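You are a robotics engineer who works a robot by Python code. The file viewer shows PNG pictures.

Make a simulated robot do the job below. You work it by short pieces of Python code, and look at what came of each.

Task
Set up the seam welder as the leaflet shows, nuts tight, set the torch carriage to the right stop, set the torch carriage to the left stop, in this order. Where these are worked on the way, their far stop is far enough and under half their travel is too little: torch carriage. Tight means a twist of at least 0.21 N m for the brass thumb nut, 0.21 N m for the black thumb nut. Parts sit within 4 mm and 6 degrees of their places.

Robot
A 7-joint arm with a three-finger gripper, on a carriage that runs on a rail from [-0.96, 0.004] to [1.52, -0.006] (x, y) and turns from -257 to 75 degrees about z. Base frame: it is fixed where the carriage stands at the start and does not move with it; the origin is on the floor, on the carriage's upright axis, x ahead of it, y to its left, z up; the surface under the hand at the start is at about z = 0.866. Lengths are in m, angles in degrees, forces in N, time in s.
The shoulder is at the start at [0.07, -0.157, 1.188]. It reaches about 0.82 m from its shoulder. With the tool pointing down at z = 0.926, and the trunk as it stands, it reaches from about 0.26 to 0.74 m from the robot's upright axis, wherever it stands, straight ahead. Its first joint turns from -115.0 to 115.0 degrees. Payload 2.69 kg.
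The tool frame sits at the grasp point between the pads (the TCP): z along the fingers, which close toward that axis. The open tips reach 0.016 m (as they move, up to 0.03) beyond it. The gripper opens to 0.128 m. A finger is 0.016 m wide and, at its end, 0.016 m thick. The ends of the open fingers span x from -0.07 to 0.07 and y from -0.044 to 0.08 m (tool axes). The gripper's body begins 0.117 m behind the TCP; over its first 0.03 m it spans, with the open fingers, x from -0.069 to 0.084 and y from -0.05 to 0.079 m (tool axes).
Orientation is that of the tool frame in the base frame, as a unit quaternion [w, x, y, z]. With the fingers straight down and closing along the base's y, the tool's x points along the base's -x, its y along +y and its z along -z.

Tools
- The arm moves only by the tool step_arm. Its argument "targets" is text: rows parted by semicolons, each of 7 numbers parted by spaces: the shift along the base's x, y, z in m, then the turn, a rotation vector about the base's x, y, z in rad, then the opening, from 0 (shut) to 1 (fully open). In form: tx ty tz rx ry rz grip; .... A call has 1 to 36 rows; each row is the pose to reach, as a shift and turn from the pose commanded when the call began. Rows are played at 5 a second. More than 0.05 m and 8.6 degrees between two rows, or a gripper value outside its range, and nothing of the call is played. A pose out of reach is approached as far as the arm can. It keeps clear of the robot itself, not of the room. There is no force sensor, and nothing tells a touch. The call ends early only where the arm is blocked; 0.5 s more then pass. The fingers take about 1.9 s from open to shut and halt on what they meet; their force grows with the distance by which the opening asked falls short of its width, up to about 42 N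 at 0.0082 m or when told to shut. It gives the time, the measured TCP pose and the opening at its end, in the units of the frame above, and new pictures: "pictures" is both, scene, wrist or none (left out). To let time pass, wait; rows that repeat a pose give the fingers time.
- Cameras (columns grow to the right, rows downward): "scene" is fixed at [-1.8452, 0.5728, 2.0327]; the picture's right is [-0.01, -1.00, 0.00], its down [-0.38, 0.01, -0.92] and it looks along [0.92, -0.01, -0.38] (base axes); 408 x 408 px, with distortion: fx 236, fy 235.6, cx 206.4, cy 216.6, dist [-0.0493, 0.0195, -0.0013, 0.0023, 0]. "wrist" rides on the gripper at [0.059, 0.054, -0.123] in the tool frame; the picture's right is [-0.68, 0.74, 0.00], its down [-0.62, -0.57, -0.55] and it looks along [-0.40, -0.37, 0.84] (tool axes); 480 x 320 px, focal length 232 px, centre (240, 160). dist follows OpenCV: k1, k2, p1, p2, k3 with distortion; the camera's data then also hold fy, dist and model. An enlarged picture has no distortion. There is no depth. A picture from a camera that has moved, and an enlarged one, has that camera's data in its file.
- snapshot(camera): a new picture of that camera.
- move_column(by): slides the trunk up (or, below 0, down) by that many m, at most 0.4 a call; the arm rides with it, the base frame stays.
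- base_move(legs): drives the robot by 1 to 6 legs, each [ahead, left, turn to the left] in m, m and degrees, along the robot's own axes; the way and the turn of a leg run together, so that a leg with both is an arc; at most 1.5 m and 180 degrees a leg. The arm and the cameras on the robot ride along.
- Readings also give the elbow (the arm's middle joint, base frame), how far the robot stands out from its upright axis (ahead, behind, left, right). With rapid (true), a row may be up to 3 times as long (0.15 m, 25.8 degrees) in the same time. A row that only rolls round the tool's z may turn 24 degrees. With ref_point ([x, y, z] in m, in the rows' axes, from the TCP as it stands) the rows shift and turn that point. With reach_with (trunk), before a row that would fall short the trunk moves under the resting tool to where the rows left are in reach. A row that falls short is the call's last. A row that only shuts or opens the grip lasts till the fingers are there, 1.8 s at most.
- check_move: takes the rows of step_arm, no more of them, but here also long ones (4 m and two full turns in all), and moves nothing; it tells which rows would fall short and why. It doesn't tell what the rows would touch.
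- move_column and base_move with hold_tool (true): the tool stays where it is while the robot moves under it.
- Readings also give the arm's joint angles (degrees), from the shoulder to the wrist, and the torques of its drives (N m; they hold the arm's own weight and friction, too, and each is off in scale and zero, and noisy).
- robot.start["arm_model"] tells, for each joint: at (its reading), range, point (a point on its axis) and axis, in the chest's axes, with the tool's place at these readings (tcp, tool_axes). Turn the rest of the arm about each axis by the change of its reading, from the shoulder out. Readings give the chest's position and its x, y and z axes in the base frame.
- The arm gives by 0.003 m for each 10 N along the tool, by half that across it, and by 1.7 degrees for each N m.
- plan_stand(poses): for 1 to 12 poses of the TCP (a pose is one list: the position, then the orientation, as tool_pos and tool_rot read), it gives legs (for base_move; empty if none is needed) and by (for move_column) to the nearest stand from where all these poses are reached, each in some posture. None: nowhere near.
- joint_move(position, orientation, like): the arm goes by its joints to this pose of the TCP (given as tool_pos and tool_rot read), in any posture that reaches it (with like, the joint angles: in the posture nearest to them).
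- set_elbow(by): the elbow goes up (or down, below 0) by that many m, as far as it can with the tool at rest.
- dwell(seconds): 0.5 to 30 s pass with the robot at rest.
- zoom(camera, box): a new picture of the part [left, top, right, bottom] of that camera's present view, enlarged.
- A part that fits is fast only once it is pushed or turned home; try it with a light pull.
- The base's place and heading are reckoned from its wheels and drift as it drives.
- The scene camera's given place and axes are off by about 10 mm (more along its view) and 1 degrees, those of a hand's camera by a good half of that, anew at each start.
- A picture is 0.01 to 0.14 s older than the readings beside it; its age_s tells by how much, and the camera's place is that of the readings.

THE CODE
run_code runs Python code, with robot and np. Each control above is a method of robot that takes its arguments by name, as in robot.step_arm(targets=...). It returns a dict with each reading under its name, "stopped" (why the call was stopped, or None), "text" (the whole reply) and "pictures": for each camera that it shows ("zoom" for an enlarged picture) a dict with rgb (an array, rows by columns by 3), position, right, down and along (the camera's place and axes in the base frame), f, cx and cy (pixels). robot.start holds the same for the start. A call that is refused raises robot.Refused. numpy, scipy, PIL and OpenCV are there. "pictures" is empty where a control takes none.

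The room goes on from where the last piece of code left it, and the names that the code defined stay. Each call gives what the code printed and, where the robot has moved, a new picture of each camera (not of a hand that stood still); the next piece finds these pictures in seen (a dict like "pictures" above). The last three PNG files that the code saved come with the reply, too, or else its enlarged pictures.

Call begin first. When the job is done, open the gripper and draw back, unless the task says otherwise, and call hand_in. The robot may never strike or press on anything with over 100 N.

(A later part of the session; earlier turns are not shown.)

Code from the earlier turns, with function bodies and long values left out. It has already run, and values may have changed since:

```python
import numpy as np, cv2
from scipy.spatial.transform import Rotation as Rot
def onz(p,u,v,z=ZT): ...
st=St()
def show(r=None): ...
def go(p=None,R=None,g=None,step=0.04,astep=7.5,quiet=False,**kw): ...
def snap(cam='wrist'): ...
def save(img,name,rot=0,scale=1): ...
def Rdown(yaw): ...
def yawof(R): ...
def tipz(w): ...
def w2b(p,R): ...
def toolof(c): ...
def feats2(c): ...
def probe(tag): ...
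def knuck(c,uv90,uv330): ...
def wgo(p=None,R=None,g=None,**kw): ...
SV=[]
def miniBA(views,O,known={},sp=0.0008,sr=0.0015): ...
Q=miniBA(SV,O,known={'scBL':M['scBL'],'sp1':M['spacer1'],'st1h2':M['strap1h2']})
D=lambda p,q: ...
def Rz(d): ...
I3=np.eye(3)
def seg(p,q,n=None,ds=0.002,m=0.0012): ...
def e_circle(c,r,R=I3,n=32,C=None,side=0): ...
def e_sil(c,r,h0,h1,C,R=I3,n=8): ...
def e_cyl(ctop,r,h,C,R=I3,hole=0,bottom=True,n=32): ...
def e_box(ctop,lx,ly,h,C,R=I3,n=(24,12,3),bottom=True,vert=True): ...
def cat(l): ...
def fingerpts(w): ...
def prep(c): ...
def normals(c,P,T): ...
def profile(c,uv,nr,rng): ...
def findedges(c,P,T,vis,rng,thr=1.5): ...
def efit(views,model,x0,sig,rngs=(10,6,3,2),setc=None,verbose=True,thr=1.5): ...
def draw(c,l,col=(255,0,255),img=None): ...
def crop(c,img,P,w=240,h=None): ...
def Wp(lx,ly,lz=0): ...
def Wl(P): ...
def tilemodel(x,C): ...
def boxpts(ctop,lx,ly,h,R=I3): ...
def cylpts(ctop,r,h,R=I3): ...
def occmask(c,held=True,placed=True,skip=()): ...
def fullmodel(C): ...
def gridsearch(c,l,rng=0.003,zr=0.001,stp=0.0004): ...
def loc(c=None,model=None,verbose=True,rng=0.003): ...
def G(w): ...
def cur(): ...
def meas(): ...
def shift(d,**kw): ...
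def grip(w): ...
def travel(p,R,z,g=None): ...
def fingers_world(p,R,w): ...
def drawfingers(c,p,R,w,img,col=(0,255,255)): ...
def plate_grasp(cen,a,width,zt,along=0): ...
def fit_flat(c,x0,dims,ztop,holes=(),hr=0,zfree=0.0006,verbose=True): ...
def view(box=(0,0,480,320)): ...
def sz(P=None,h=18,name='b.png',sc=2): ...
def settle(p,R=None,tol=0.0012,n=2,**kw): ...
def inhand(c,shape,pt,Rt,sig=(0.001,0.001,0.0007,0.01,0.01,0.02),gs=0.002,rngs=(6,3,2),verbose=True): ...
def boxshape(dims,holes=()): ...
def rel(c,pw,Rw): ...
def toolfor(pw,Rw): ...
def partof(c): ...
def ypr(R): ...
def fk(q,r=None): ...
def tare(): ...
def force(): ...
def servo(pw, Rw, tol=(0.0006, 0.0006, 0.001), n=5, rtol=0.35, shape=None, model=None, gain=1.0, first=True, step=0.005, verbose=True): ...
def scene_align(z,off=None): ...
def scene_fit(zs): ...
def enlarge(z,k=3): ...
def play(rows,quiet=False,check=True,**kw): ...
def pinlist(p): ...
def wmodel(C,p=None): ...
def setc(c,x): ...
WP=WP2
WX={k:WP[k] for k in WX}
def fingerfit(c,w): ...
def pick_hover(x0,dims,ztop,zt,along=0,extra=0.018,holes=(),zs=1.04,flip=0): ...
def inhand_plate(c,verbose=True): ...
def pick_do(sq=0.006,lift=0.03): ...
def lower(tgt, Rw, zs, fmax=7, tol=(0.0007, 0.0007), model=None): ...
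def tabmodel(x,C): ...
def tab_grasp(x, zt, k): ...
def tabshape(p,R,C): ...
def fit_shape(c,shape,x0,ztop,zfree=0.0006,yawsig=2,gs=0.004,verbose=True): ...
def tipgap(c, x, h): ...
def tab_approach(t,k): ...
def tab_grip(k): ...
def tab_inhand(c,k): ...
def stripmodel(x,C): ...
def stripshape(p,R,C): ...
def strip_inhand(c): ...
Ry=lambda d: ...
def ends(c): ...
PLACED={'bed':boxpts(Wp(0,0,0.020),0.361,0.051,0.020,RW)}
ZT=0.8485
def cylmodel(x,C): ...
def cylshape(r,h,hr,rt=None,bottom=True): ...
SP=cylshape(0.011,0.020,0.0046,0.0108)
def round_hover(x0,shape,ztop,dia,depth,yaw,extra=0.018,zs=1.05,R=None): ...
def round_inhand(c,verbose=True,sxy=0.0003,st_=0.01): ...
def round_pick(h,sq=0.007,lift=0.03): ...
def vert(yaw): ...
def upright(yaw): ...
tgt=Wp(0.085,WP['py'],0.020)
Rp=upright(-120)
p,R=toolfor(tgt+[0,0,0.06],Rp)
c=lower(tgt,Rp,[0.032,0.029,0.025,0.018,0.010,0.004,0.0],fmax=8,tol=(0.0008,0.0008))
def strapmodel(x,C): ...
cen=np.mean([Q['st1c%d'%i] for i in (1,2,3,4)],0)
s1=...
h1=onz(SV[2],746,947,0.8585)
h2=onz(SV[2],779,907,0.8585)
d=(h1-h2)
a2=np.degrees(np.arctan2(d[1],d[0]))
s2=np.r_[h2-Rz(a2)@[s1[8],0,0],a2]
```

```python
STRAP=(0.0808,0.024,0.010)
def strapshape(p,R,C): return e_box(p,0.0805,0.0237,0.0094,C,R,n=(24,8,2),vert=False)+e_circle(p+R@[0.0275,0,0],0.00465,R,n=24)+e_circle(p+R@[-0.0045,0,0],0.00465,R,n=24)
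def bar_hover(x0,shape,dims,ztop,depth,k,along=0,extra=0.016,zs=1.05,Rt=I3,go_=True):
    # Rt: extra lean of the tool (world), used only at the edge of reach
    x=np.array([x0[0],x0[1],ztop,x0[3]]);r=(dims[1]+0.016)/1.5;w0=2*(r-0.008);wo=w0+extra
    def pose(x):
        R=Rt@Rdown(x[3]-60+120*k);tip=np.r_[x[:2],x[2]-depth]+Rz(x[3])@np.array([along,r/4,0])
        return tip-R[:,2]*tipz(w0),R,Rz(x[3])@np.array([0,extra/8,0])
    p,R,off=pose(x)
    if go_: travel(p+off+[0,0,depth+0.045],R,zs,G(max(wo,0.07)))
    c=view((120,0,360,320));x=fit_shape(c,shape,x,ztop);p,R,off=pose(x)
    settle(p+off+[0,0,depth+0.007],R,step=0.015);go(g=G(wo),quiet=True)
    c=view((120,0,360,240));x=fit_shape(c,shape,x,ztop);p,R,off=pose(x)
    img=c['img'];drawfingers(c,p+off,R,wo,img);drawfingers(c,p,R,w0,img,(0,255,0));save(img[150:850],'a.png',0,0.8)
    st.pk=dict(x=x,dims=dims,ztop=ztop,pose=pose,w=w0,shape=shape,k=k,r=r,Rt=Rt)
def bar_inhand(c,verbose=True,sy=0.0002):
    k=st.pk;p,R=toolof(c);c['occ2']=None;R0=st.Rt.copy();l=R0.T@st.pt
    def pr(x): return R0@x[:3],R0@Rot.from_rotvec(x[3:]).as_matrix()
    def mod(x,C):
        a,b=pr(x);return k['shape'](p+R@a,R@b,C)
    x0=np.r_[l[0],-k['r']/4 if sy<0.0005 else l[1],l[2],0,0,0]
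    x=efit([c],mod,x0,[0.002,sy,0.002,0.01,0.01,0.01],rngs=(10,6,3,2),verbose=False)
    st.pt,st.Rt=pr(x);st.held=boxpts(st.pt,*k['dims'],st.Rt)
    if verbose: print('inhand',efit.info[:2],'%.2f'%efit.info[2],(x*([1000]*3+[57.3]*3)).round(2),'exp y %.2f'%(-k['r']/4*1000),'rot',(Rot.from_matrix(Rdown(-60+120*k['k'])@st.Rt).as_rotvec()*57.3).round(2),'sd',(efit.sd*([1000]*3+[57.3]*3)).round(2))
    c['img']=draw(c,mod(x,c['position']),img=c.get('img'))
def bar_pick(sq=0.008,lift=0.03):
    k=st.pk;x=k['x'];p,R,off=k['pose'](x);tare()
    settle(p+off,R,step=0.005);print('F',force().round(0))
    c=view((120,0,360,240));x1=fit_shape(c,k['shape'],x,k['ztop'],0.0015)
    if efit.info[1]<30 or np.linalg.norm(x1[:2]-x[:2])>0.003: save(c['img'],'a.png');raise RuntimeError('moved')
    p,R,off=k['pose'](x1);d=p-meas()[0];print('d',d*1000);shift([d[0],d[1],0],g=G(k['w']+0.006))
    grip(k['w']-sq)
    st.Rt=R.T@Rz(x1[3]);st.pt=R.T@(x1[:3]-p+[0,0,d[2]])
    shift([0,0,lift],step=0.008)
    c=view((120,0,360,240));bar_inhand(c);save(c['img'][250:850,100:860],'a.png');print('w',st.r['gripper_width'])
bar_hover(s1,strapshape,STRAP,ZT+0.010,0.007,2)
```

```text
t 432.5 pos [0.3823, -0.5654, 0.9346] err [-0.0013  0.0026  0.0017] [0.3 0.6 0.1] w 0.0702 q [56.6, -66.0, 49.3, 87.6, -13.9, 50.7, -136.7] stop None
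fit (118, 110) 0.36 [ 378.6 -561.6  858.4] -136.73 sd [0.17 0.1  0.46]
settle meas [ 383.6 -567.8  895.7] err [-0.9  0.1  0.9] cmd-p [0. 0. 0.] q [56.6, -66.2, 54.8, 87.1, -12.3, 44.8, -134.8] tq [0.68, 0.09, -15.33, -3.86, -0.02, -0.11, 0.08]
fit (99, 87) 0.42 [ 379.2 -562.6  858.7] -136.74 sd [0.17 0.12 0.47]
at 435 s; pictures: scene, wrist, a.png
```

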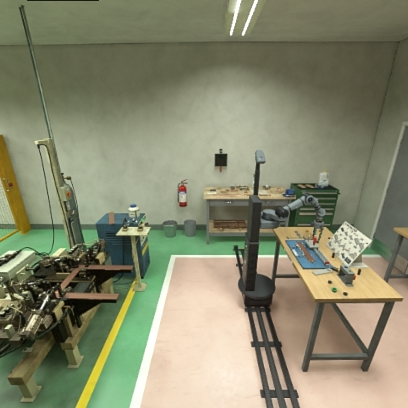

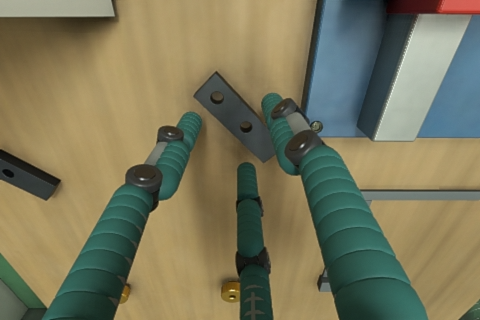

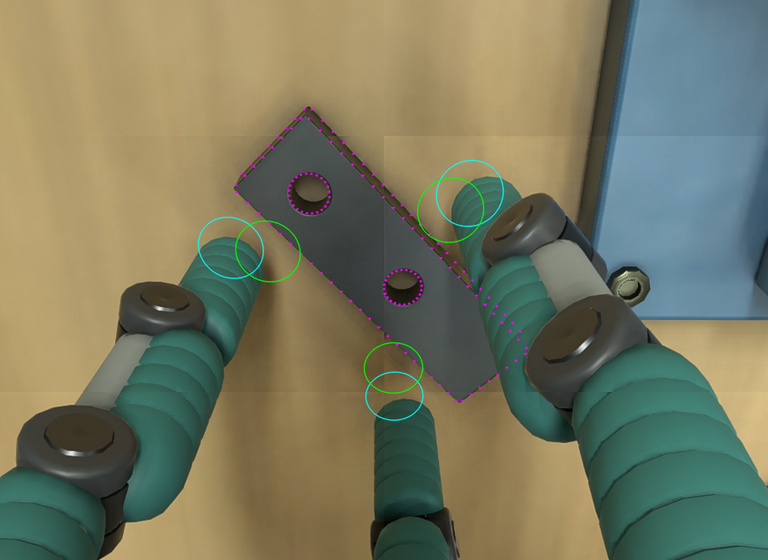

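```python
bar_pick()
Rp=Rz(90+WX['yaw']);tgt=Wp(0.085,WP['sy']+0.0045,0.030)
p,R=toolfor(tgt+[0,0,0.05],Rp);st.bias=np.zeros(3);st.Rb=I3
travel(np.array([0.40,-0.38,1.04]),Rdown(-20),1.04)
travel(p,R,1.04);tare()
c=loc(view());bar_inhand(c)
c=servo(tgt+[0,0,0.0255],Rp,tol=(.0005,.0005,.001),step=0.01,n=7,rtol=0.4);bar_inhand(c);tare()
save(draw(c,fullmodel(c['position']),(255,255,0),c.get('img'))[:900,300:1700],'a.png',0,0.8)
```

```text
settle meas [ 384.7 -569.1  882. ] err [-0.5 -0.1  0.9] cmd-p [0. 0. 0.] q [56.3, -65.9, 56.8, 86.5, -11.8, 43.0, -134.3] tq [-0.32, 0.23, -15.29, -3.96, 0.0, -0.1, 0.14]
F [-0.  0.  1.]
fit (103, 94) 0.45 [ 378.9 -563.   858.1] -136.62 sd [0.23 0.13 0.61]
d [-1.0355  1.347  -1.5358]
grip asked 29.3 reads 36.6
inhand (91, 80) 0.33 [ -0.24  -6.72 -23.99  -0.11   0.14   0.03] exp y -6.67 rot [-0.11  0.14  0.03] sd [0.13 0.15 0.48 0.51 0.49 0.25]
w 0.0366
t 443.8 pos [0.3963, -0.381, 1.039] err [-0.0037 -0.001  -0.001 ] [0.4 0.2 0.2] w 0.0366 q [68.6, -89.0, 13.3, 125.3, -12.8, 48.8, -62.3] stop None
t 447.1 pos [0.2064, -0.3004, 0.9689] err [-0.0014  0.0005  0.0006] [ 0.3 -0.4 -0. ] w 0.0366 q [101.0, -83.4, 26.2, 130.2, -7.0, 27.9, -24.3] stop None
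loc (334, 308) 0.31 p [ 206.4 -300.8  968.3] v-m [-0.2 -0.2 -0.9] [0.07 0.09 0.04] v-c [-1.4  0.1 -0. ] [ 0.33 -0.27  0.01] sd [0.11 0.14 0.14]
inhand (93, 76) 0.44 [ -0.19  -6.7  -23.99   0.2    0.1   -0.15] exp y -6.67 rot [ 0.08  0.24 -0.12] sd [0.12 0.15 0.61 0.54 0.49 0.33]
 servo 262 sd [0.1 0.1 0.1] off [-1.17  0.93  0.43] [ 0.25 -0.08 -0.14] bias [-1.2  0.8  0.4] F [ 1. -0.  1.]
 servo 273 sd [0.1 0.1 0.1] off [-0.25 -0.27  0.63] [ 0.25 -0.06 -0.12] bias [-1.5  0.6  0.6] F [ 0. -0.  1.]
inhand (89, 77) 0.35 [ -0.14  -6.75 -23.88   0.05   0.04  -0.08] exp y -6.67 rot [ 0.13  0.28 -0.2 ] sd [0.12 0.15 0.58 0.54 0.49 0.3 ]
at 450 s; pictures: scene, wrist, a.png
```

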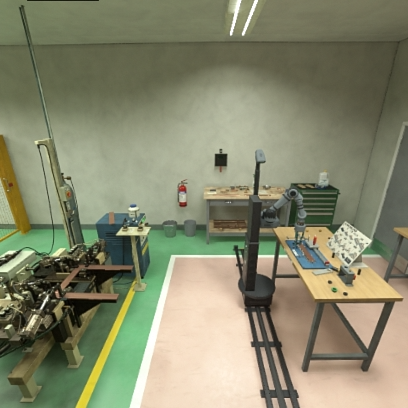

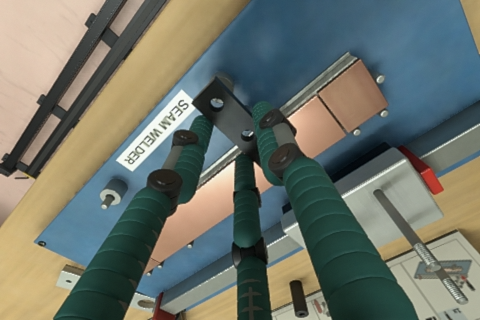

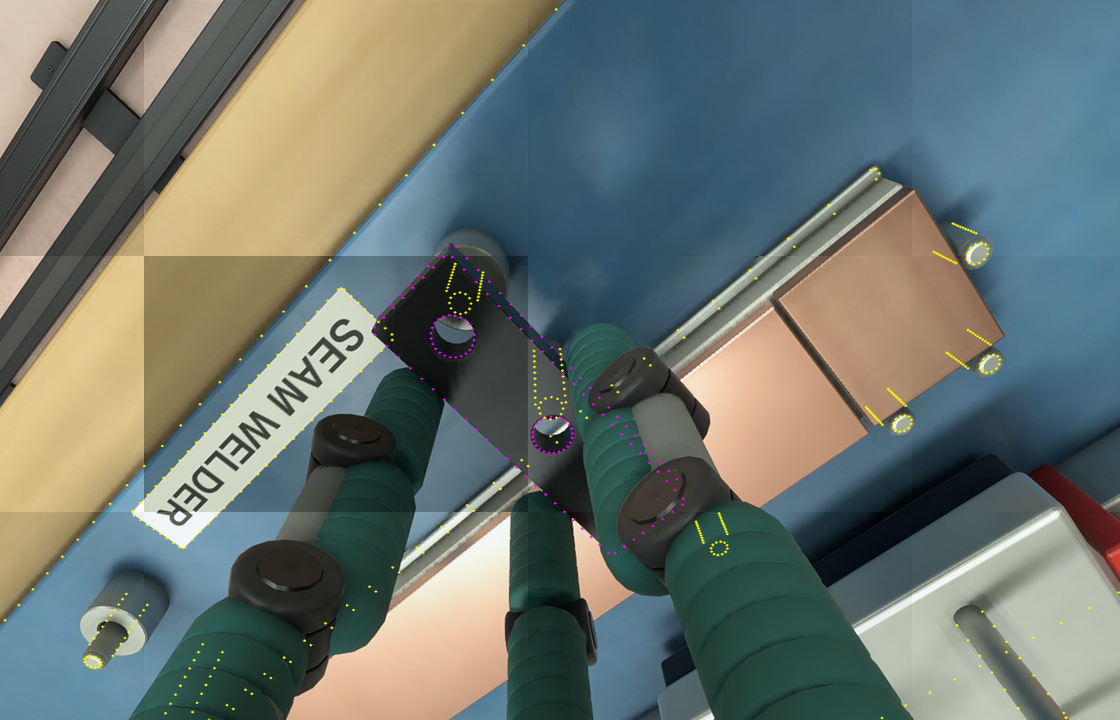

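```python
c=lower(tgt,Rp,[0.022,0.019,0.015,0.012,0.008,0.004,0.0],fmax=8,tol=(0.0007,0.0007))
save(c['rgb'][200:750,650:1300],'a.png')
```

```text
servo 260 sd [0.1 0.1 0.1] off [-0.52 -0.81 22.57] [ 0.21 -0.02 -0.21] bias [-1.7  0.   1.2] F [-0.  0. -0.]
 servo 260 sd [0.1 0.1 0.1] off [-0.51 -0.58 19.3 ] [ 0.21 -0.03 -0.21] bias [-1.7 -0.5  1.5] F [-0.  0.  0.]
 servo 245 sd [0.1 0.1 0.1] off [-0.66  0.22 14.87] [ 0.21 -0.03 -0.21] bias [-1.8  0.3  1.4] F [ 0. -0. -1.]
 servo 245 sd [0.1 0.1 0.1] off [-0.53  0.27 11.78] [ 0.22 -0.04 -0.23] bias [-1.7  0.3  1.2] F [ 0. -0. -1.]
 servo 242 sd [0.1 0.1 0.1] off [0.17 0.87 7.72] [ 0.21 -0.03 -0.22] bias [-1.   0.9  0.9] F [-0. -0. -2.]
 servo 230 sd [0.1 0.1 0.1] off [ 0.83 -0.11  3.65] [ 0.23 -0.04 -0.2 ] bias [-0.4  0.8  0.5] F [-0.  0.  0.]
 servo 227 sd [0.1 0.1 0.1] off [-0.3  -0.29  0.62] [ 0.15 -0.04 -0.22] bias [-0.7  0.7  1.2] F [-1. -0. -0.]
at 458 s; pictures: scene, wrist, a.png
```

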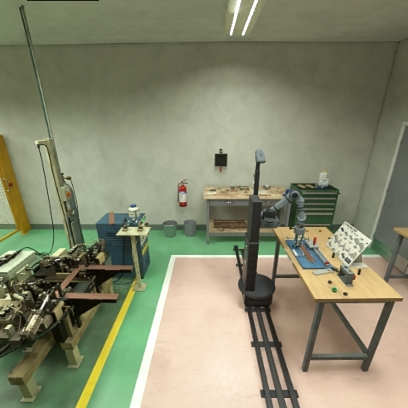

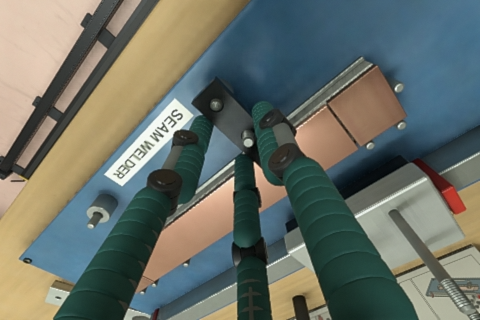

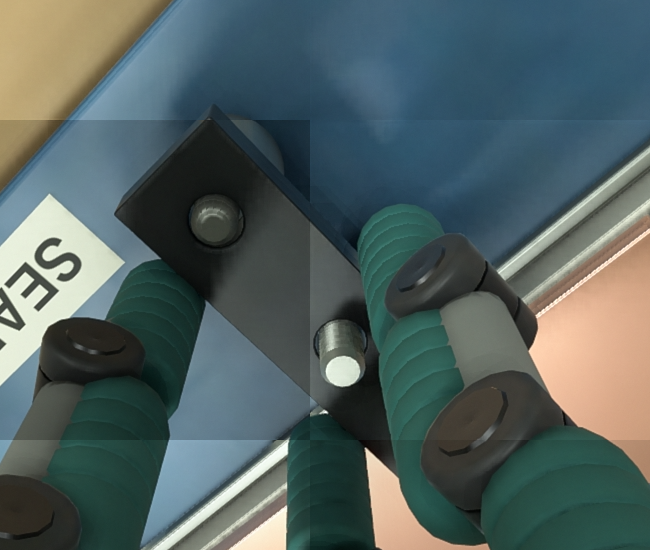

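```python
shift([0,0,-0.0008]);grip(0.045);st.held=None
shift([0,0,0.05],step=0.01)
PLACED['strapL']=boxpts(tgt,*STRAP,Rp)
fp=s2[:3]+Rz(s2[3])@[-0.018,0,0]
p=np.array([fp[0],fp[1]+0.072,0.8585+0.016]);R=Rdown(-60)
travel(np.array([0.40,-0.40,1.04]),R,1.04)
travel(p+[0,0,0.02],R,1.04,1.0)
c=view();x=fit_shape(c,strapshape,s2,ZT+0.010)
save(drawfingers(c,p,R,0.128,c['img'])[300:1200,300:1600],'a.png',0,0.7)
```

```text
grip asked 45.0 reads 44.8
t 463.2 pos [0.3954, -0.4009, 1.0434] err [-0.0046 -0.0009  0.0034] [ 0.6  0.1 -0.1] w 0.0448 q [69.4, -88.2, 17.0, 120.1, -13.2, 50.5, -24.4] stop None
t 466.6 pos [0.4328, -0.6872, 0.8986] err [-0.0009 -0.0021  0.0041] [ 0.5 -0.1 -0. ] w 0.1277 q [31.5, -39.3, 69.0, 52.7, -18.7, 68.8, -41.0] stop None
fit (123, 122) 0.11 [ 423.3 -772.   858.7] -131.22 sd [0.1  0.33 0.37]
at 467 s; pictures: scene, wrist, a.png
```

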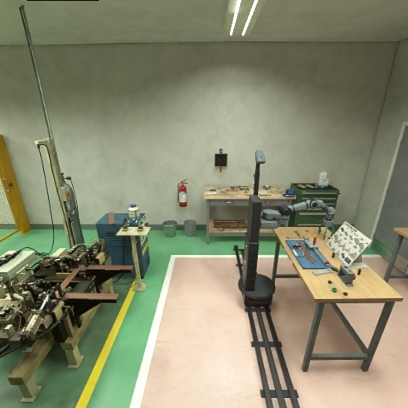

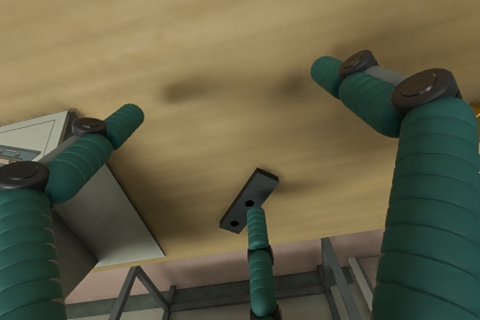

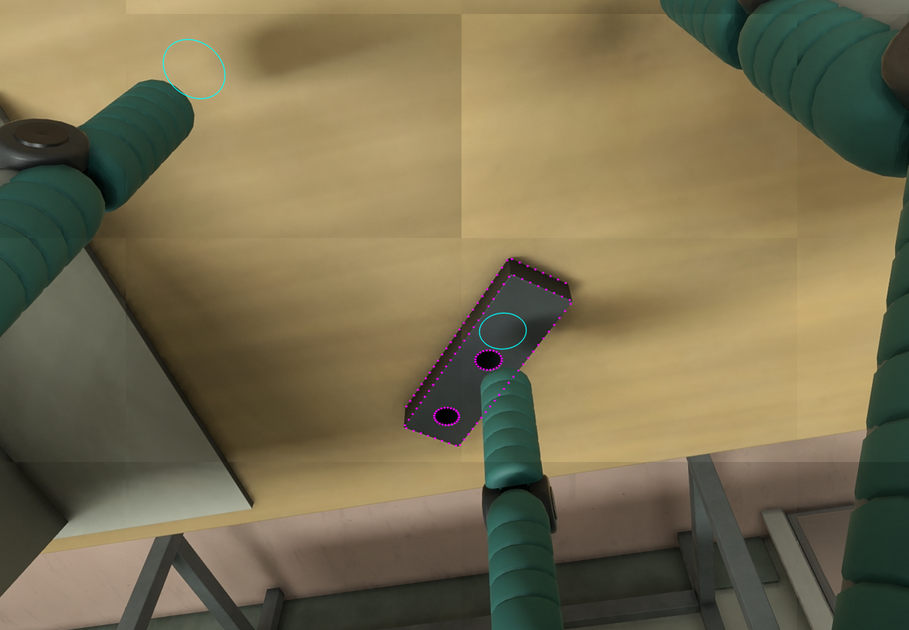

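```python
fp=x[:3]+Rz(x[3])@[-0.019,0,0];p=np.array([fp[0],fp[1]+0.072,0.8585+0.016])
settle(p+[0,0,0.004],R,step=0.008);tare()
for i in range(8):
    shift([0,0,-0.0015]);F=force();print(meas()[0][2].round(4),F.round(1))
    if F[2]>4: break
for i in range(3):
    shift([0,0.03,0],step=0.006);print(meas()[0].round(4),force().round(1))
save(snap(),'a.png')
```

```text
settle meas [ 434.4 -685.4  879.3] err [-1.4  0.3  0.8] cmd-p [ 0.3  1.  -2.4] q [31.5, -39.6, 71.3, 52.6, -17.8, 66.1, -39.9] tq [-0.27, 0.55, -17.49, -5.33, 0.02, -0.11, 0.16]
0.8766 [ 0.5 -0.5 -0.3]
0.8759 [-0.3 -1.2  1.9]
0.8757 [-0.4 -0.7  4.3]
[ 0.4358 -0.6564  0.8752] [ 0.1 -3.2  4.2]
[ 0.4354 -0.6274  0.8758] [ 0.2 -4.4  6.7]
[ 0.4337 -0.5976  0.8748] [ 0.1 -3.2  7.9]
at 474 s; pictures: scene, wrist, a.png
```

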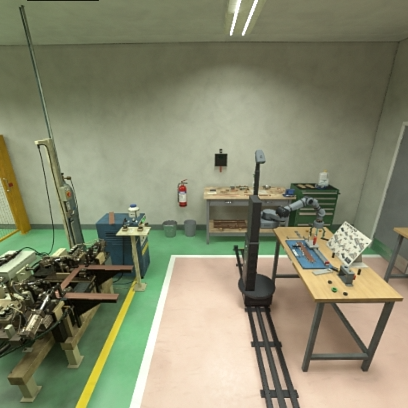

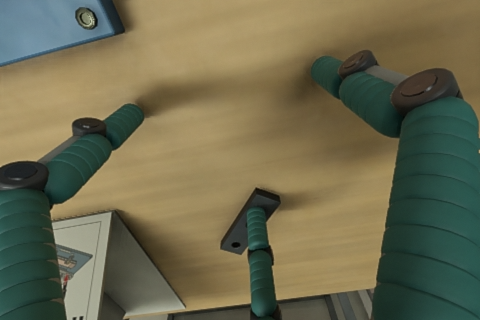

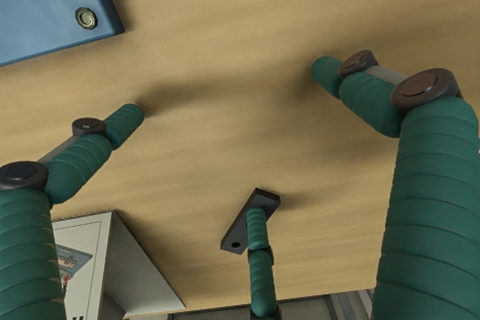

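```python
shift([0,-0.001,0.004]);shift([0,0,0.03],step=0.01)
c=view()
h1=onz(c,*np.array([0,0]),0.8585)
x0=x.copy();x0[1]+=0.087;x0[0]-=0.0005
best=None
for da in (-6,-3,0,3,6,9,12):
    xx=x0.copy();xx[3]+=da;xx[:3]=x0[:3]+Rz(x0[3])@[-0.019,0,0]-Rz(xx[3])@[-0.019,0,0];c['img']=None
    xx=fit_shape(c,strapshape,xx,ZT+0.010,verbose=False)
    if best is None or efit.info[1]>best[0]: best=(efit.info[1],xx)
print(best);s2=best[1]
bar_hover(s2,strapshape,STRAP,ZT+0.010,0.007,2,zs=0.96)
```

```text
(119, array([   0.4243,   -0.6874,    0.8583, -127.8662]))
t 481.5 pos [0.4298, -0.6943, 0.9334] err [-0.0013 -0.0015  0.0005] [-0.   0.6  0.1] w 0.0693 q [31.4, -39.0, 67.2, 49.5, -21.6, 74.6, -154.8] stop None
fit (122, 111) 0.32 [ 424.4 -688.4  858.5] -127.7 sd [0.16 0.1  0.44]
settle meas [ 431.1 -692.9  896. ] err [-0.2  0.8  1.1] cmd-p [ 1.3  1.1 -1.4] q [31.3, -39.2, 71.8, 49.1, -19.9, 69.5, -152.8] tq [0.22, -0.15, -17.5, -5.0, -0.05, -0.11, 0.08]
fit (95, 69) 0.36 [ 423.7 -687.6  858.7] -127.87 sd [0.17 0.09 0.52]
at 485 s; pictures: scene, wrist, a.png
```

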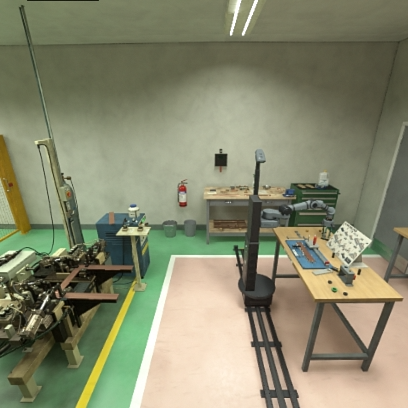

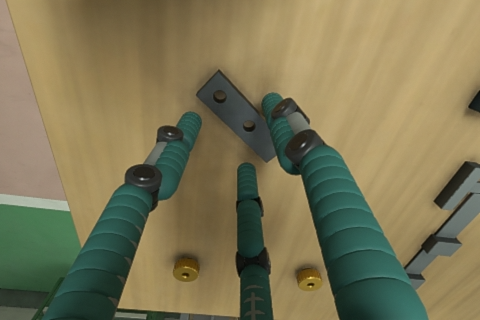

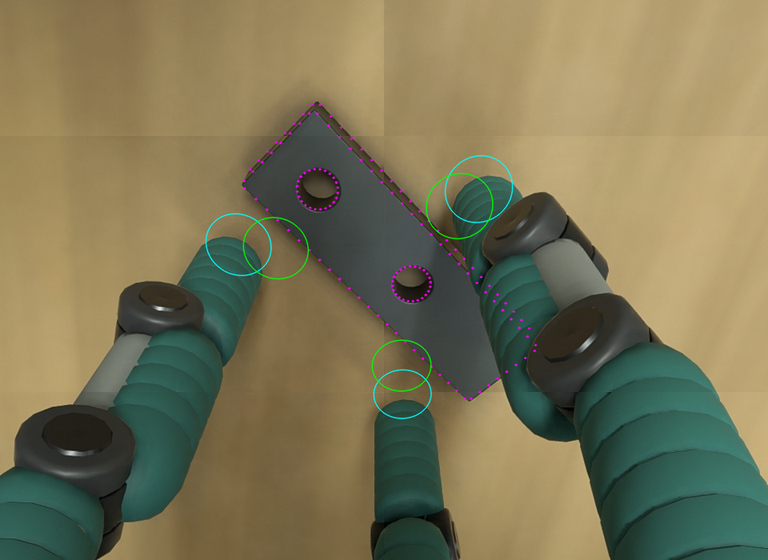

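```python
bar_pick()
Rp=Rz(90+WX['yaw']);tgt=Wp(-0.085,WP['sy']+0.0045,0.030)
p,R=toolfor(tgt+[0,0,0.05],Rp);st.bias=np.zeros(3);st.Rb=I3
wgo([0.43,-0.62,0.96],quiet=True)
travel(np.array([0.42,-0.36,1.04]),Rdown(-20),1.04)
travel(p,R,1.04);tare()
c=loc(view());bar_inhand(c)
c=servo(tgt+[0,0,0.0255],Rp,tol=(.0005,.0005,.001),step=0.01,n=7,rtol=0.4);bar_inhand(c);tare()
save(draw(c,fullmodel(c['position']),(255,255,0),c.get('img'))[:900,300:1700],'a.png',0,0.7)
```

```text
settle meas [ 429.8 -693.9  880.8] err [-0.7 -1.  -0.3] cmd-p [ 2.   0.2 -0.4] q [31.2, -38.9, 73.6, 48.6, -19.3, 67.9, -152.4] tq [-0.06, 0.14, -17.39, -5.19, -0.03, -0.15, 0.15]
F [-0.  0.  1.]
fit (100, 83) 0.39 [ 423.8 -688.9  858.8] -127.73 sd [0.23 0.1  0.58]
d [-0.7122  1.0925  0.3018]
grip asked 29.3 reads 37.4
inhand (96, 84) 0.36 [ -0.52  -6.72 -22.68  -0.1    0.16  -0.06] exp y -6.67 rot [-0.1   0.16 -0.06] sd [0.15 0.15 0.47 0.5  0.51 0.26]
w 0.0374
t 496.3 pos [0.4184, -0.3623, 1.0426] err [-0.0016 -0.0023  0.0026] [0.4 0.3 0.3] w 0.0374 q [76.6, -102.0, 15.8, 122.2, -13.0, 49.6, -57.7] stop None
t 501.2 pos [0.0345, -0.301, 0.9686] err [-0.0032 -0.0012  0.0016] [ 0.2 -0.3  0.1] w 0.0374 q [98.9, -54.5, 37.4, 106.8, -10.9, 42.1, -55.1] stop None
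loc (132, 128) 0.35 p [  34.8 -299.8  968.3] v-m [ 0.1  1.  -0.3] [-0.04 -0.01  0.04] v-c [-2.9  0.   1.3] [ 0.21 -0.35  0.16] sd [0.21 0.2  0.25]
inhand (94, 78) 0.37 [ -0.45  -6.73 -22.71   0.18   0.15  -0.06] exp y -6.67 rot [ 0.08  0.31 -0.13] sd [0.12 0.15 0.56 0.54 0.48 0.3 ]
 servo 111 sd [0.2 0.1 0.3] off [-2.18 -1.44  2.42] [ 0.06 -0.18  0.1 ] bias [-2.2 -1.5  2.4] F [-0. -0. -0.]
 servo 109 sd [0.4 0.1 0.3] off [ 0.79  0.21 -0.59] [ 0.26 -0.18  0.12] bias [-1.5 -1.3  1.8] F [-0.  0.  0.]
 servo 106 sd [0.3 0.1 0.4] off [ 0.19  0.1  -1.28] [ 0.26 -0.17  0.13] bias [-1.3 -1.5  1.1] F [-0.  0.  2.]
 servo 105 sd [0.3 0.1 0.3] off [ 0.08  0.03 -0.16] [ 0.26 -0.18  0.13] bias [-1.4 -1.5  1. ] F [0. 0. 2.]
inhand (94, 78) 0.32 [ -0.4   -6.75 -22.73   0.09   0.09  -0.09] exp y -6.67 rot [ 0.17  0.4  -0.22] sd [0.12 0.15 0.53 0.53 0.49 0.28]
at 507 s; pictures: scene, wrist, a.png
```

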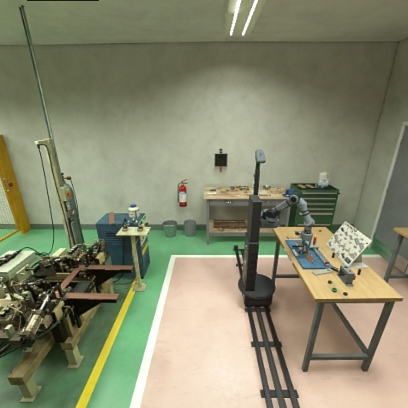

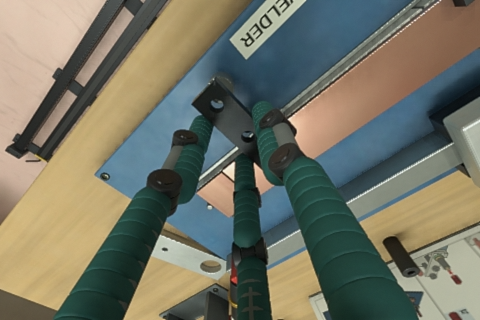

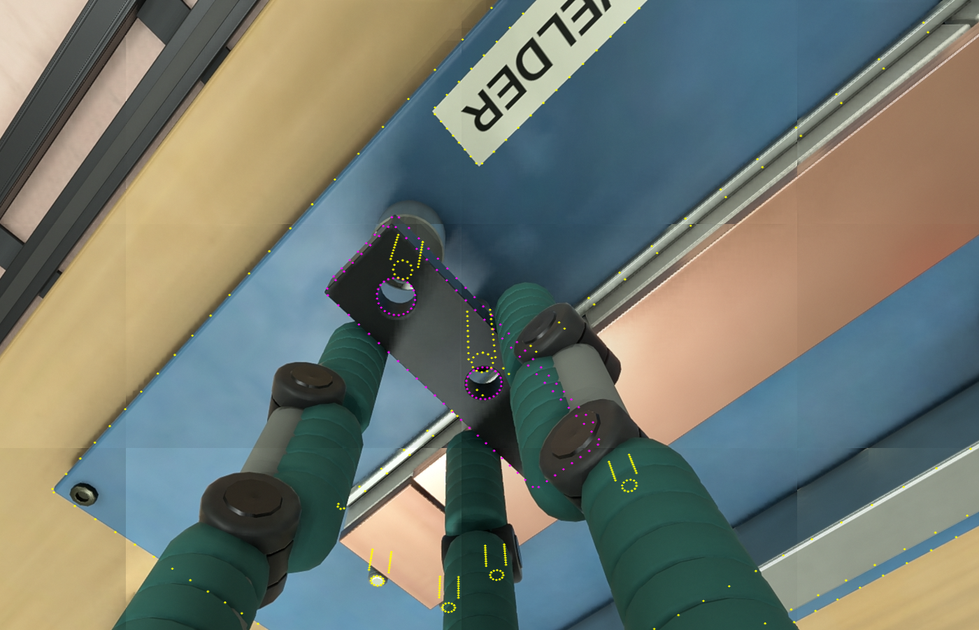

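```python
c=lower(tgt,Rp,[0.022,0.019,0.015,0.012,0.008,0.004,0.0],fmax=8,tol=(0.0007,0.0007))
save(c['rgb'][200:750,650:1300],'b.png',0,0.8)
if partof(c)[0][2]-tgt[2]<0.002:
    grip(0.045);st.held=None
    shift([0,0,0.05],step=0.01)
    PLACED['strapR']=boxpts(tgt,*STRAP,Rp)
    NUTB=cylshape(0.0151,0.014,0.0045,0.0146)
    travel(np.array([0.42,-0.36,1.04]),Rdown(-60),1.04)
    round_hover([0.6186,-0.5722],NUTB,0.8655,0.0305,0.010,-60)
```

```text
servo 116 sd [0.4 0.1 0.3] off [-1.1   0.04 22.05] [ 0.19 -0.08  0.03] bias [-2.5 -1.5  1. ] F [ 0. -0. -0.]
 servo 113 sd [0.3 0.1 0.3] off [ 0.85  0.06 19.53] [ 0.17 -0.1   0.03] bias [-1.7 -1.5  1.5] F [-0. -0. -1.]
 servo 110 sd [0.3 0.1 0.3] off [-0.34  0.36 14.76] [ 0.16 -0.1   0.04] bias [-2.  -1.2  1.3] F [-0. -0. -1.]
 servo 113 sd [0.2 0.1 0.3] off [-0.57  0.15 11.83] [ 0.18 -0.09  0.03] bias [-2.2 -1.4  1.1] F [ 0. -0. -1.]
 servo 115 sd [0.5 0.1 0.3] off [-0.61  0.81  8.32] [ 0.17 -0.1   0.03] bias [-2.3 -0.7  1.5] F [ 0. -1.  0.]
 servo 105 sd [0.2 0.1 0.3] off [-0.25 -0.53  3.74] [ 0.19 -0.1   0.04] bias [-1.9 -1.3  1.2] F [-0. -0. -2.]
 servo 107 sd [0.2 0.1 0.3] off [-0.26 -0.54  0.64] [ 0.31 -0.1   0.05] bias [-1.9 -1.3  1.8] F [ 0.  0. -0.]
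grip asked 45.0 reads 44.5
t 520.3 pos [0.42, -0.3592, 1.0405] err [0.     0.0008 0.0005] [0.4 0.3 0.1] w 0.0445 q [60.3, -86.9, 9.0, 133.8, -11.4, 43.9, -14.8] stop None
t 523.7 pos [0.6139, -0.5733, 0.9417] err [-0.0047 -0.0011  0.002 ] [ 0.5 -0.1 -0. ] w 0.06 q [28.6, -61.3, 53.1, 78.3, -14.7, 57.0, -12.7] stop None
fit (72, 61) 0.36 [ 620.1 -571.6  865.6] -0.0 sd [0.12 0.23 0.54]
settle meas [ 621.  -572.6  900.8] err [ 0.9 -1.  -0.9] cmd-p [ 2.1  1.8 -2.3] q [28.5, -62.0, 58.5, 78.0, -12.9, 51.0, -10.2] tq [-0.15, 0.66, -15.73, -4.49, -0.1, 0.05, 0.16]
fit (69, 55) 0.57 [ 620.6 -573.1  865.5] -0.0 sd [0.14 0.31 0.53]
at 527 s; pictures: scene, wrist, b.png, a.png
```

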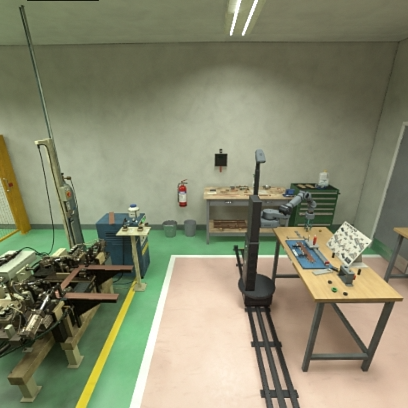

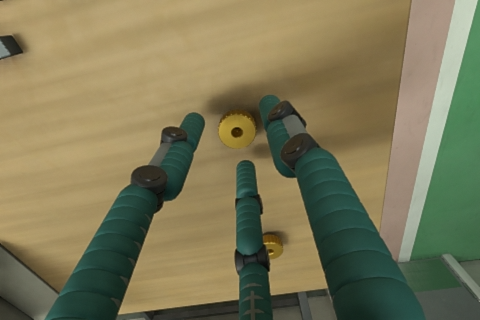

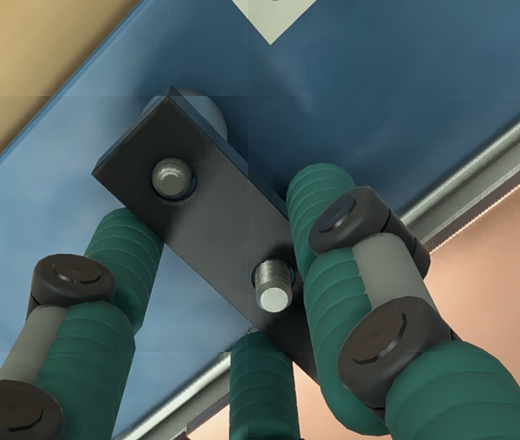

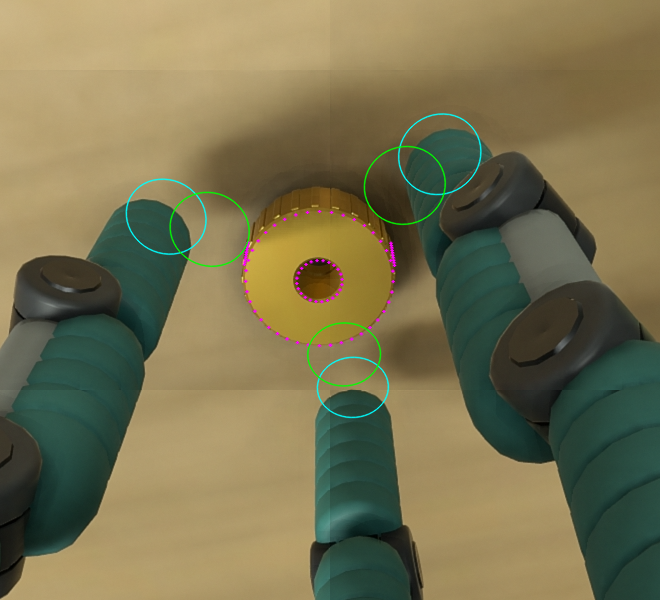

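```python
NUTB=cylshape(0.0154,0.013,0.0047,0.0146);st.pk['shape']=NUTB
round_pick(0.016,sq=0.005)
HN=0.016
tgt=Wp(0.085,WP['sy'],0.030+HN);Rp=upright(20)
p,R=toolfor(tgt+[0,0,0.04],Rp);st.bias=np.zeros(3);st.Rb=I3
travel(np.array([0.42,-0.36,1.04]),Rdown(-20),1.04)
travel(p,R,1.04);tare()
c=servo(tgt+[0,0,0.018],Rp,tol=(.0005,.0005,.001),step=0.01,n=7,rtol=0.3);round_inhand(c);tare();show()
save(draw(c,fullmodel(c['position']),(255,255,0),c.get('img'))[:900,300:1700],'b.png',0,0.7)
_=sz(st.mp-[0,0,0.03],h=10,name='c.png',sc=1.5)
```

```text
settle meas [ 619.8 -573.3  885.7] err [-0.8 -0.2  1. ] cmd-p [ 1.1  0.8 -2. ] q [28.3, -61.6, 60.9, 77.2, -12.3, 49.0, -9.8] tq [0.21, 0.35, -15.99, -4.51, -0.11, -0.06, 0.12]
F [ 0.  0. -1.]
fit (74, 57) 0.38 [ 620.  -573.4  865.7] -0.0 sd [0.13 0.32 0.69]
d [ 0.1658  0.0035 -1.072 ]
grip asked 35.5 reads 36.1
grip asked 25.5 reads 29.5
inhand (38, 32) 0.44 pt [ 0.09 -0.11 19.42] d [ 0.09 -0.11 -0.81] drot [ 0.03  0.02 -0.  ] tilt [-0.02  0.03]
w 0.0295
t 536.5 pos [0.4208, -0.3581, 1.0383] err [ 0.0008  0.0019 -0.0017] [ 0.6  0.1 -0. ] w 0.0295 q [59.5, -86.2, 7.9, 134.5, -11.2, 44.2, -54.8] stop None
t 539.2 pos [0.2152, -0.3029, 0.9725] err [0.0007 0.0026 0.0028] [ 0.3  0.2 -0.1] w 0.0295 q [89.6, -72.8, 21.4, 138.0, -7.1, 24.2, -131.8] stop None
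 servo 127 sd [0.1 0.2 0.2] off [-1.93 -2.11  2.2 ] [ 0.25  0.24 -0.07] bias [-1.8 -2.2  2.2] F [-1.  0. -2.]
 servo 121 sd [0.1 0.1 0.2] off [-0.38  0.31  0.48] [ 0.32  0.29 -0.07] bias [-2.2 -1.9  2.7] F [-1.  0. -1.]
 servo 119 sd [0.1 0.1 0.2] off [-0.42  0.37  0.19] [-0.23  0.3  -0.09] bias [-2.5 -1.5  2.9] F [-1.  1.  0.]
inhand (33, 26) 0.50 pt [ 0.    0.07 19.76] d [0.   0.07 0.34] drot [ 0.02 -0.04  0.  ] tilt [0.02 0.05]
t 542.6 pos [0.2131, -0.3051, 0.9481] err [-0.0036 -0.0015  0.003 ] [ 0.1  0.6 -0.2] w 0.0291 q [90.3, -73.5, 26.6, 138.6, -5.0, 16.8, -130.1] stop None
at 543 s; pictures: scene, wrist, a.png, b.png, c.png
```

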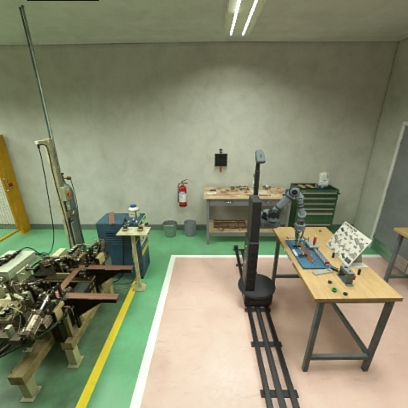

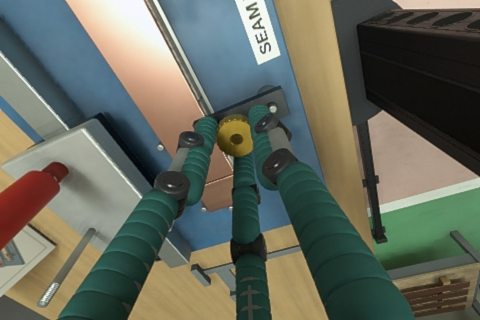

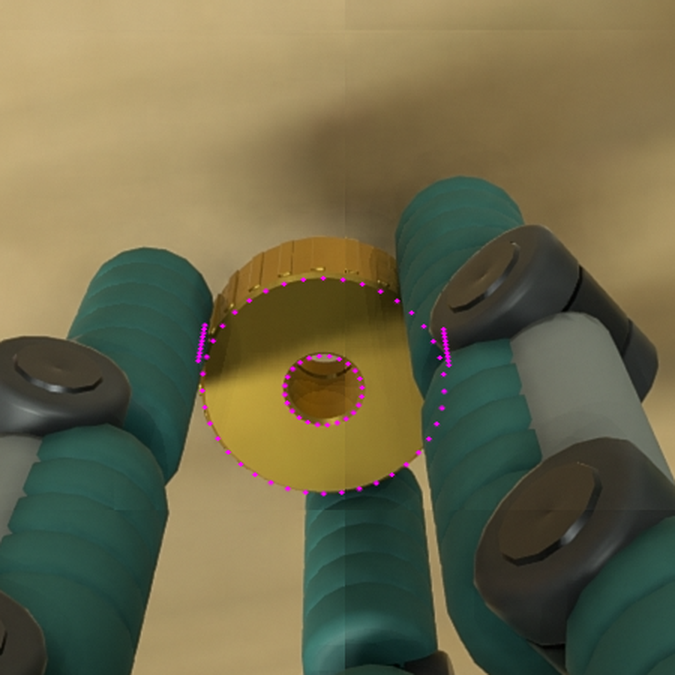

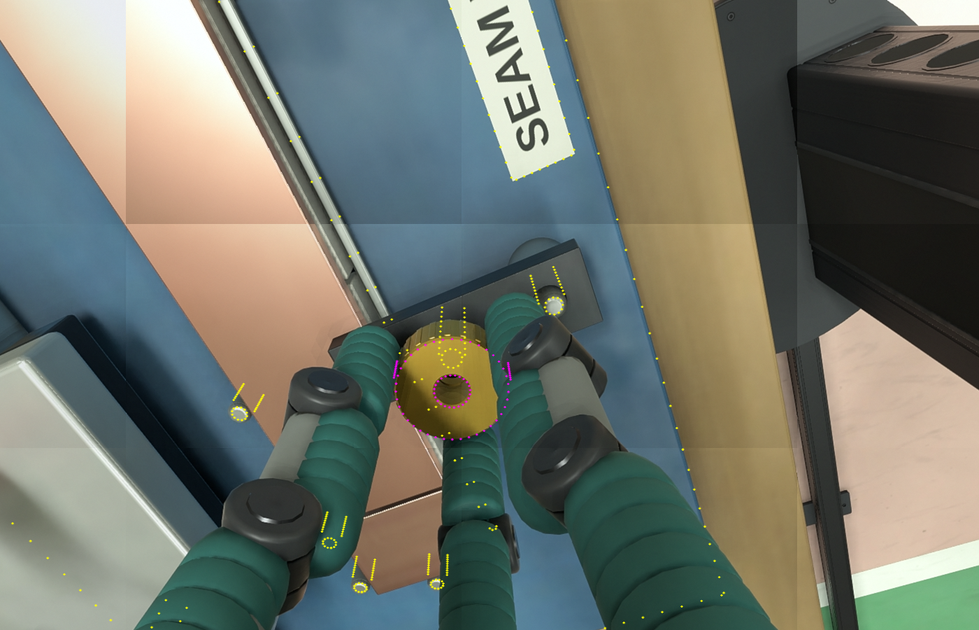

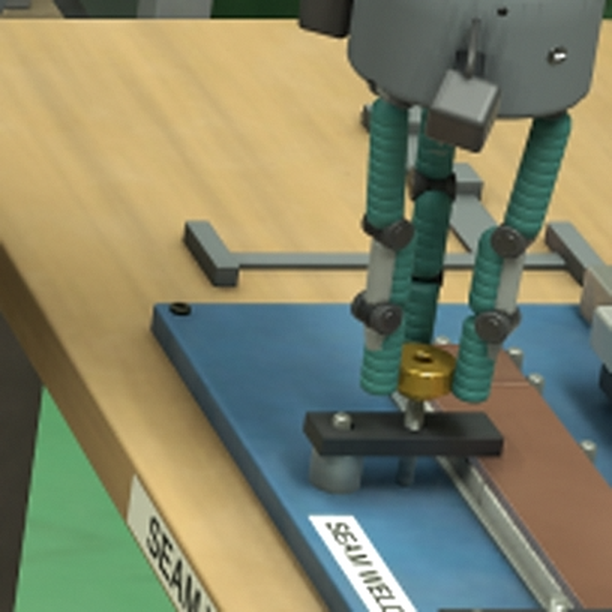

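```python
def down_until(tgt,Rp,fstop=4,stp=0.0015,n=12,zmin=-0.002,tol=0.0007):
    c=loc(view(),verbose=False)
    for i in range(n):
        e=np.array(tgt)-partof(c)[0];e[:2]=np.where(np.abs(e[:2])>tol,np.clip(e[:2],-0.001,0.001),0);e[2]=-stp
        shift(e);c=servo(tgt,Rp,n=1,first=False)
        if force()[2]>fstop or partof(c)[0][2]-tgt[2]<zmin: break
    return c
c=down_until(tgt,Rp)
save(c['rgb'][300:750,700:1250],'a.png');_=sz(st.mp-[0,0,0.03],h=10,name='c.png',sc=1.5);print(st.r['joint torques'])
```

```text
servo 120 sd [0.1 0.1 0.2] off [ 0.35  1.09 16.06] [-0.23  0.25 -0.08] bias [-1.8 -0.9  2.6] F [ 0. -0. -0.]
 servo 124 sd [0.1 0.1 0.2] off [ 0.33 -0.45 14.13] [-0.24  0.26 -0.08] bias [-1.8 -1.5  2.1] F [ 1. -1. -3.]
 servo 125 sd [0.1 0.1 0.2] off [ 0.27 -0.48 12.91] [-0.23  0.25 -0.09] bias [-1.9 -1.5  2.4] F [ 1. -0. -2.]
 servo 118 sd [0.1 0.1 0.2] off [ 0.84 -0.24 10.49] [-0.21  0.24 -0.1 ] bias [-1.3 -1.3  1.5] F [ 0. -0. -1.]
 servo 114 sd [0.1 0.1 0.2] off [ 0.72 -0.37  8.98] [-0.23  0.25 -0.08] bias [-0.6 -1.4  1.5] F [ 1. -0. -1.]
 servo 110 sd [0.1 0.1 0.2] off [-0.13 -0.19  7.69] [-0.22  0.19 -0.09] bias [-0.7 -1.2  1.7] F [ 1.  0. -1.]
 servo 109 sd [0.1 0.1 0.2] off [-0.01  0.07  6.26] [-0.25  0.24 -0.11] bias [-0.6 -0.9  1.8] F [ 1. -2. -0.]
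 servo 108 sd [0.1 0.1 0.2] off [-0.04  0.1   6.19] [-0.2   0.17 -0.11] bias [-0.7 -0.9  3.2] F [3. 0. 1.]
 servo 108 sd [0.1 0.1 0.2] off [-0.03  0.08  6.23] [-0.23  0.18 -0.08] bias [-0.6 -0.9  4.8] F [ 2. -1.  5.]
[0.57, 0.93, -8.29, -1.5, -0.1, -0.07, 0.02]
at 552 s; pictures: scene, wrist, a.png, c.png
```

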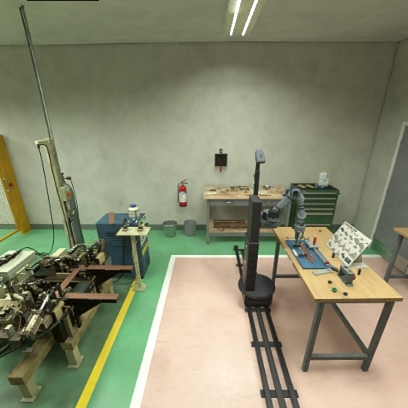

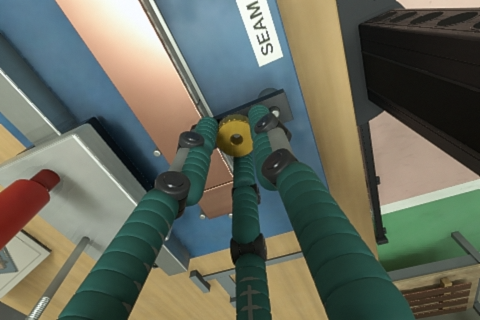

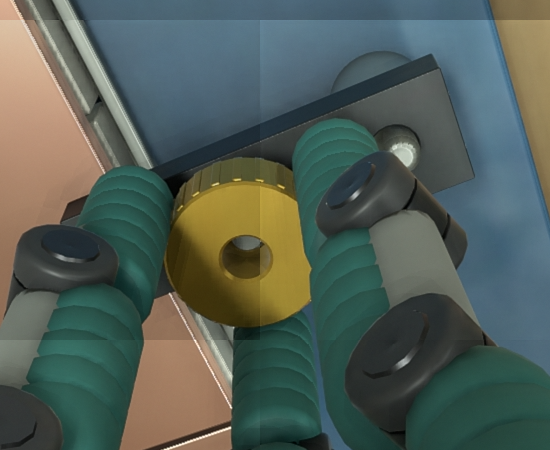

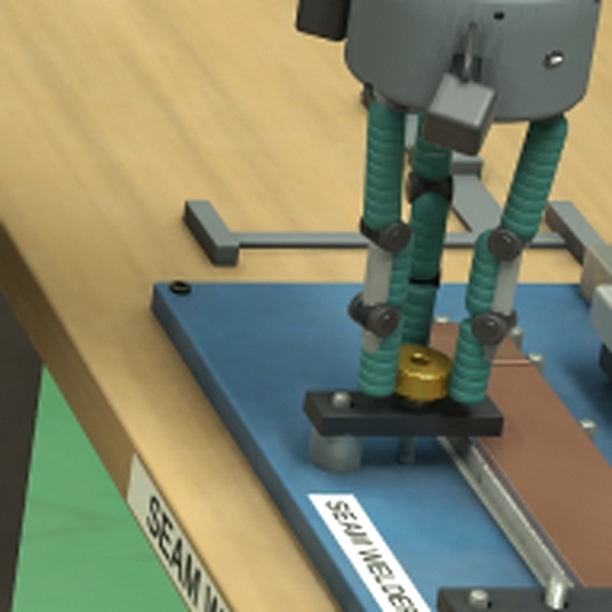

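```python
def turn(deg,dz=0,astep=8,d=(0,0)):
    p,R=cur();n=max(1,int(np.ceil(abs(deg)/astep)))
    rows=[(*w2b(p+np.array([d[0],d[1],dz])*i/n,Rz(deg*i/n)@R),st.g) for i in range(1,n+1)]
    play(rows,True)
def nutstat(tgt,vis=True):
    if vis:
        c=loc(view(),verbose=False);p,R=toolof(c);info=efit.info[1];sd=efit.sd[2]
    else: c=None;p,R=meas();info=0;sd=0
    pc,Rc=cur();off=p+R@st.pt-tgt
    print('yaw %.0f q7 %.0f'%(yawof(R),st.r['joint angles'][6]),'n',info,'sdz %.1f'%(sd*1000),'off',(off*1000).round(1),'bias',((p-pc)*1000).round(1),'rot',(Rot.from_matrix(R@Rc.T).as_rotvec()*57.3).round(1),'F',force().round(0),'t7',st.r['joint torques'][6],'w',st.r['gripper_width'])
    return c,off
for i in range(4):
    turn(-60,-0.0002);c,off=nutstat(tgt)
save(c['rgb'][300:750,700:1250],'a.png')
```

```text
yaw -40 q7 -69 n 169 sdz 0.1 off [0.1 0.2 5.8] bias [-0.5 -0.9  4.5] rot [0.3 0.2 0.1] F [ 3. -2.  8.] t7 0.17 w 0.0291
yaw -100 q7 -9 n 243 sdz 0.1 off [ 0.1 -0.   5.2] bias [-0.6 -1.1  4.1] rot [ 0.2 -0.2  0.3] F [ 1. -1.  6.] t7 0.14 w 0.0291
yaw -160 q7 50 n 146 sdz 0.2 off [ 0.  -0.1  5.1] bias [-0.7 -1.1  4.2] rot [-0.1 -0.3  0.2] F [ 3. -1.  3.] t7 0.12 w 0.0291
yaw 140 q7 108 n 91 sdz 0.1 off [-0.2  0.1  4.8] bias [-1.  -0.9  4.1] rot [-0.5 -0.2  0.4] F [ 2. -2.  4.] t7 0.12 w 0.0291
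at 562 s; pictures: scene, wrist, a.png
```

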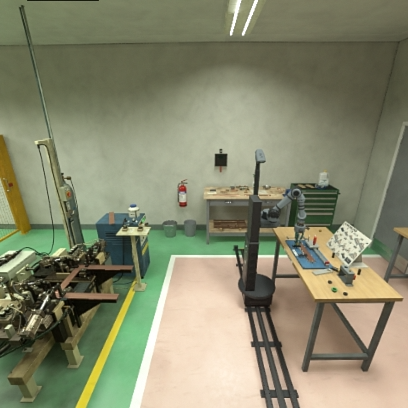

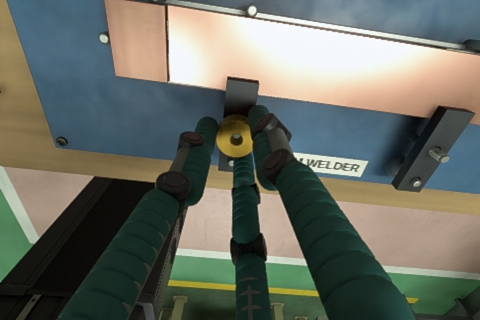

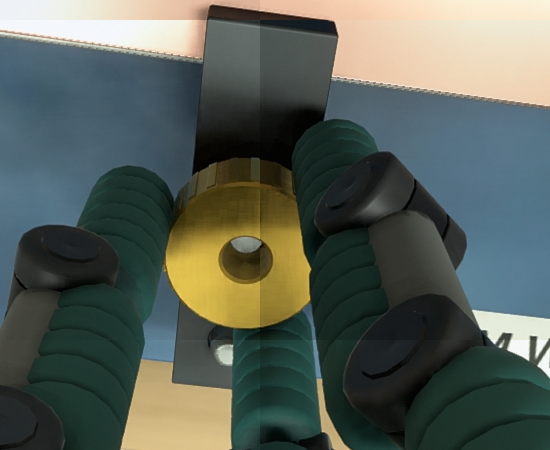

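```python
def stroke(tgt,stepdeg=10,tstop=0.3,pitch=0.002,q7max=150,maxdeg=400,vis_every=100):
    done=0;T=[];last=0
    while st.r['joint angles'][6]+stepdeg<q7max and done<maxdeg:
        turn(-stepdeg,-pitch*stepdeg/360,astep=8.4);done+=stepdeg;T.append(st.r['joint torques'][6])
        if T[-1]>tstop: print('t7',T[-12:],'after',done);nutstat(tgt);return True
        if done-last>=vis_every: nutstat(tgt);last=done
    print('t7 mean %.2f max %.2f'%(np.mean(T),np.max(T)) if T else '',done);return False
def rewind(tgt,dia,sq=0.004,q7=-140,up=0.002,ztip=None):
    c=loc(view(),verbose=False);p0=toolof(c)[0]
    shift([0,0,up]);grip(dia+0.010)
    turn(st.r['joint angles'][6]-q7)
    want=np.r_[tgt[:2],p0[2]]
    for i in range(4):
        c=loc(view(),verbose=False);e=want-toolof(c)[0]
        if np.all(np.abs(e)<[0.0007,0.0007,0.0008]): break
        shift(np.where(np.abs(e)>0.0005,np.clip(e,-0.002,0.002),0))
    tare();grip(dia-sq);c=loc(view(),verbose=False);round_inhand(c);nutstat(tgt)
t=stroke(tgt,8)
rewind(tgt,0.0295)
t=stroke(tgt,8)
save(snap(),'a.png')
```

```text
t7 mean 0.10 max 0.15 40
grip asked 39.5 reads 39.3
CHECK would fall short: row 24, 25, 26, 27, 28, 29, 30, 31, 32, 33, 34, 35, 36 (row 24: joint 4, 7 at its end (1 is at the shoulder); short by 0.003 m and 129.0 degrees; another posture of the arm reaches the last pose; with reach_with the robot looks for a place from which the rows are in reach)
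Traceback (most recent call last):
  File "code93", line 20, in <module>
    rewind(tgt,0.0295)
    ~~~~~~^^^^^^^^^^^^
  File "code93", line 12, in rewind
    turn(st.r['joint angles'][6]-q7)
    ~~~~^^^^^^^^^^^^^^^^^^^^^^^^^^^^
  File "code92", line 5, in turn
    play(rows,True)
    ~~~~^^^^^^^^^^^
  File "code51", line 9, in play
    if 'every row is in reach' not in t: print('CHECK',t);raise RuntimeError('reach')
                                                          ^^^^^^^^^^^^^^^^^^^^^^^^^^^
RuntimeError: reach
at 567 s; pictures: scene, wrist, 3999_zoom.png, 4000_zoom.png, 4001_zoom.png
```

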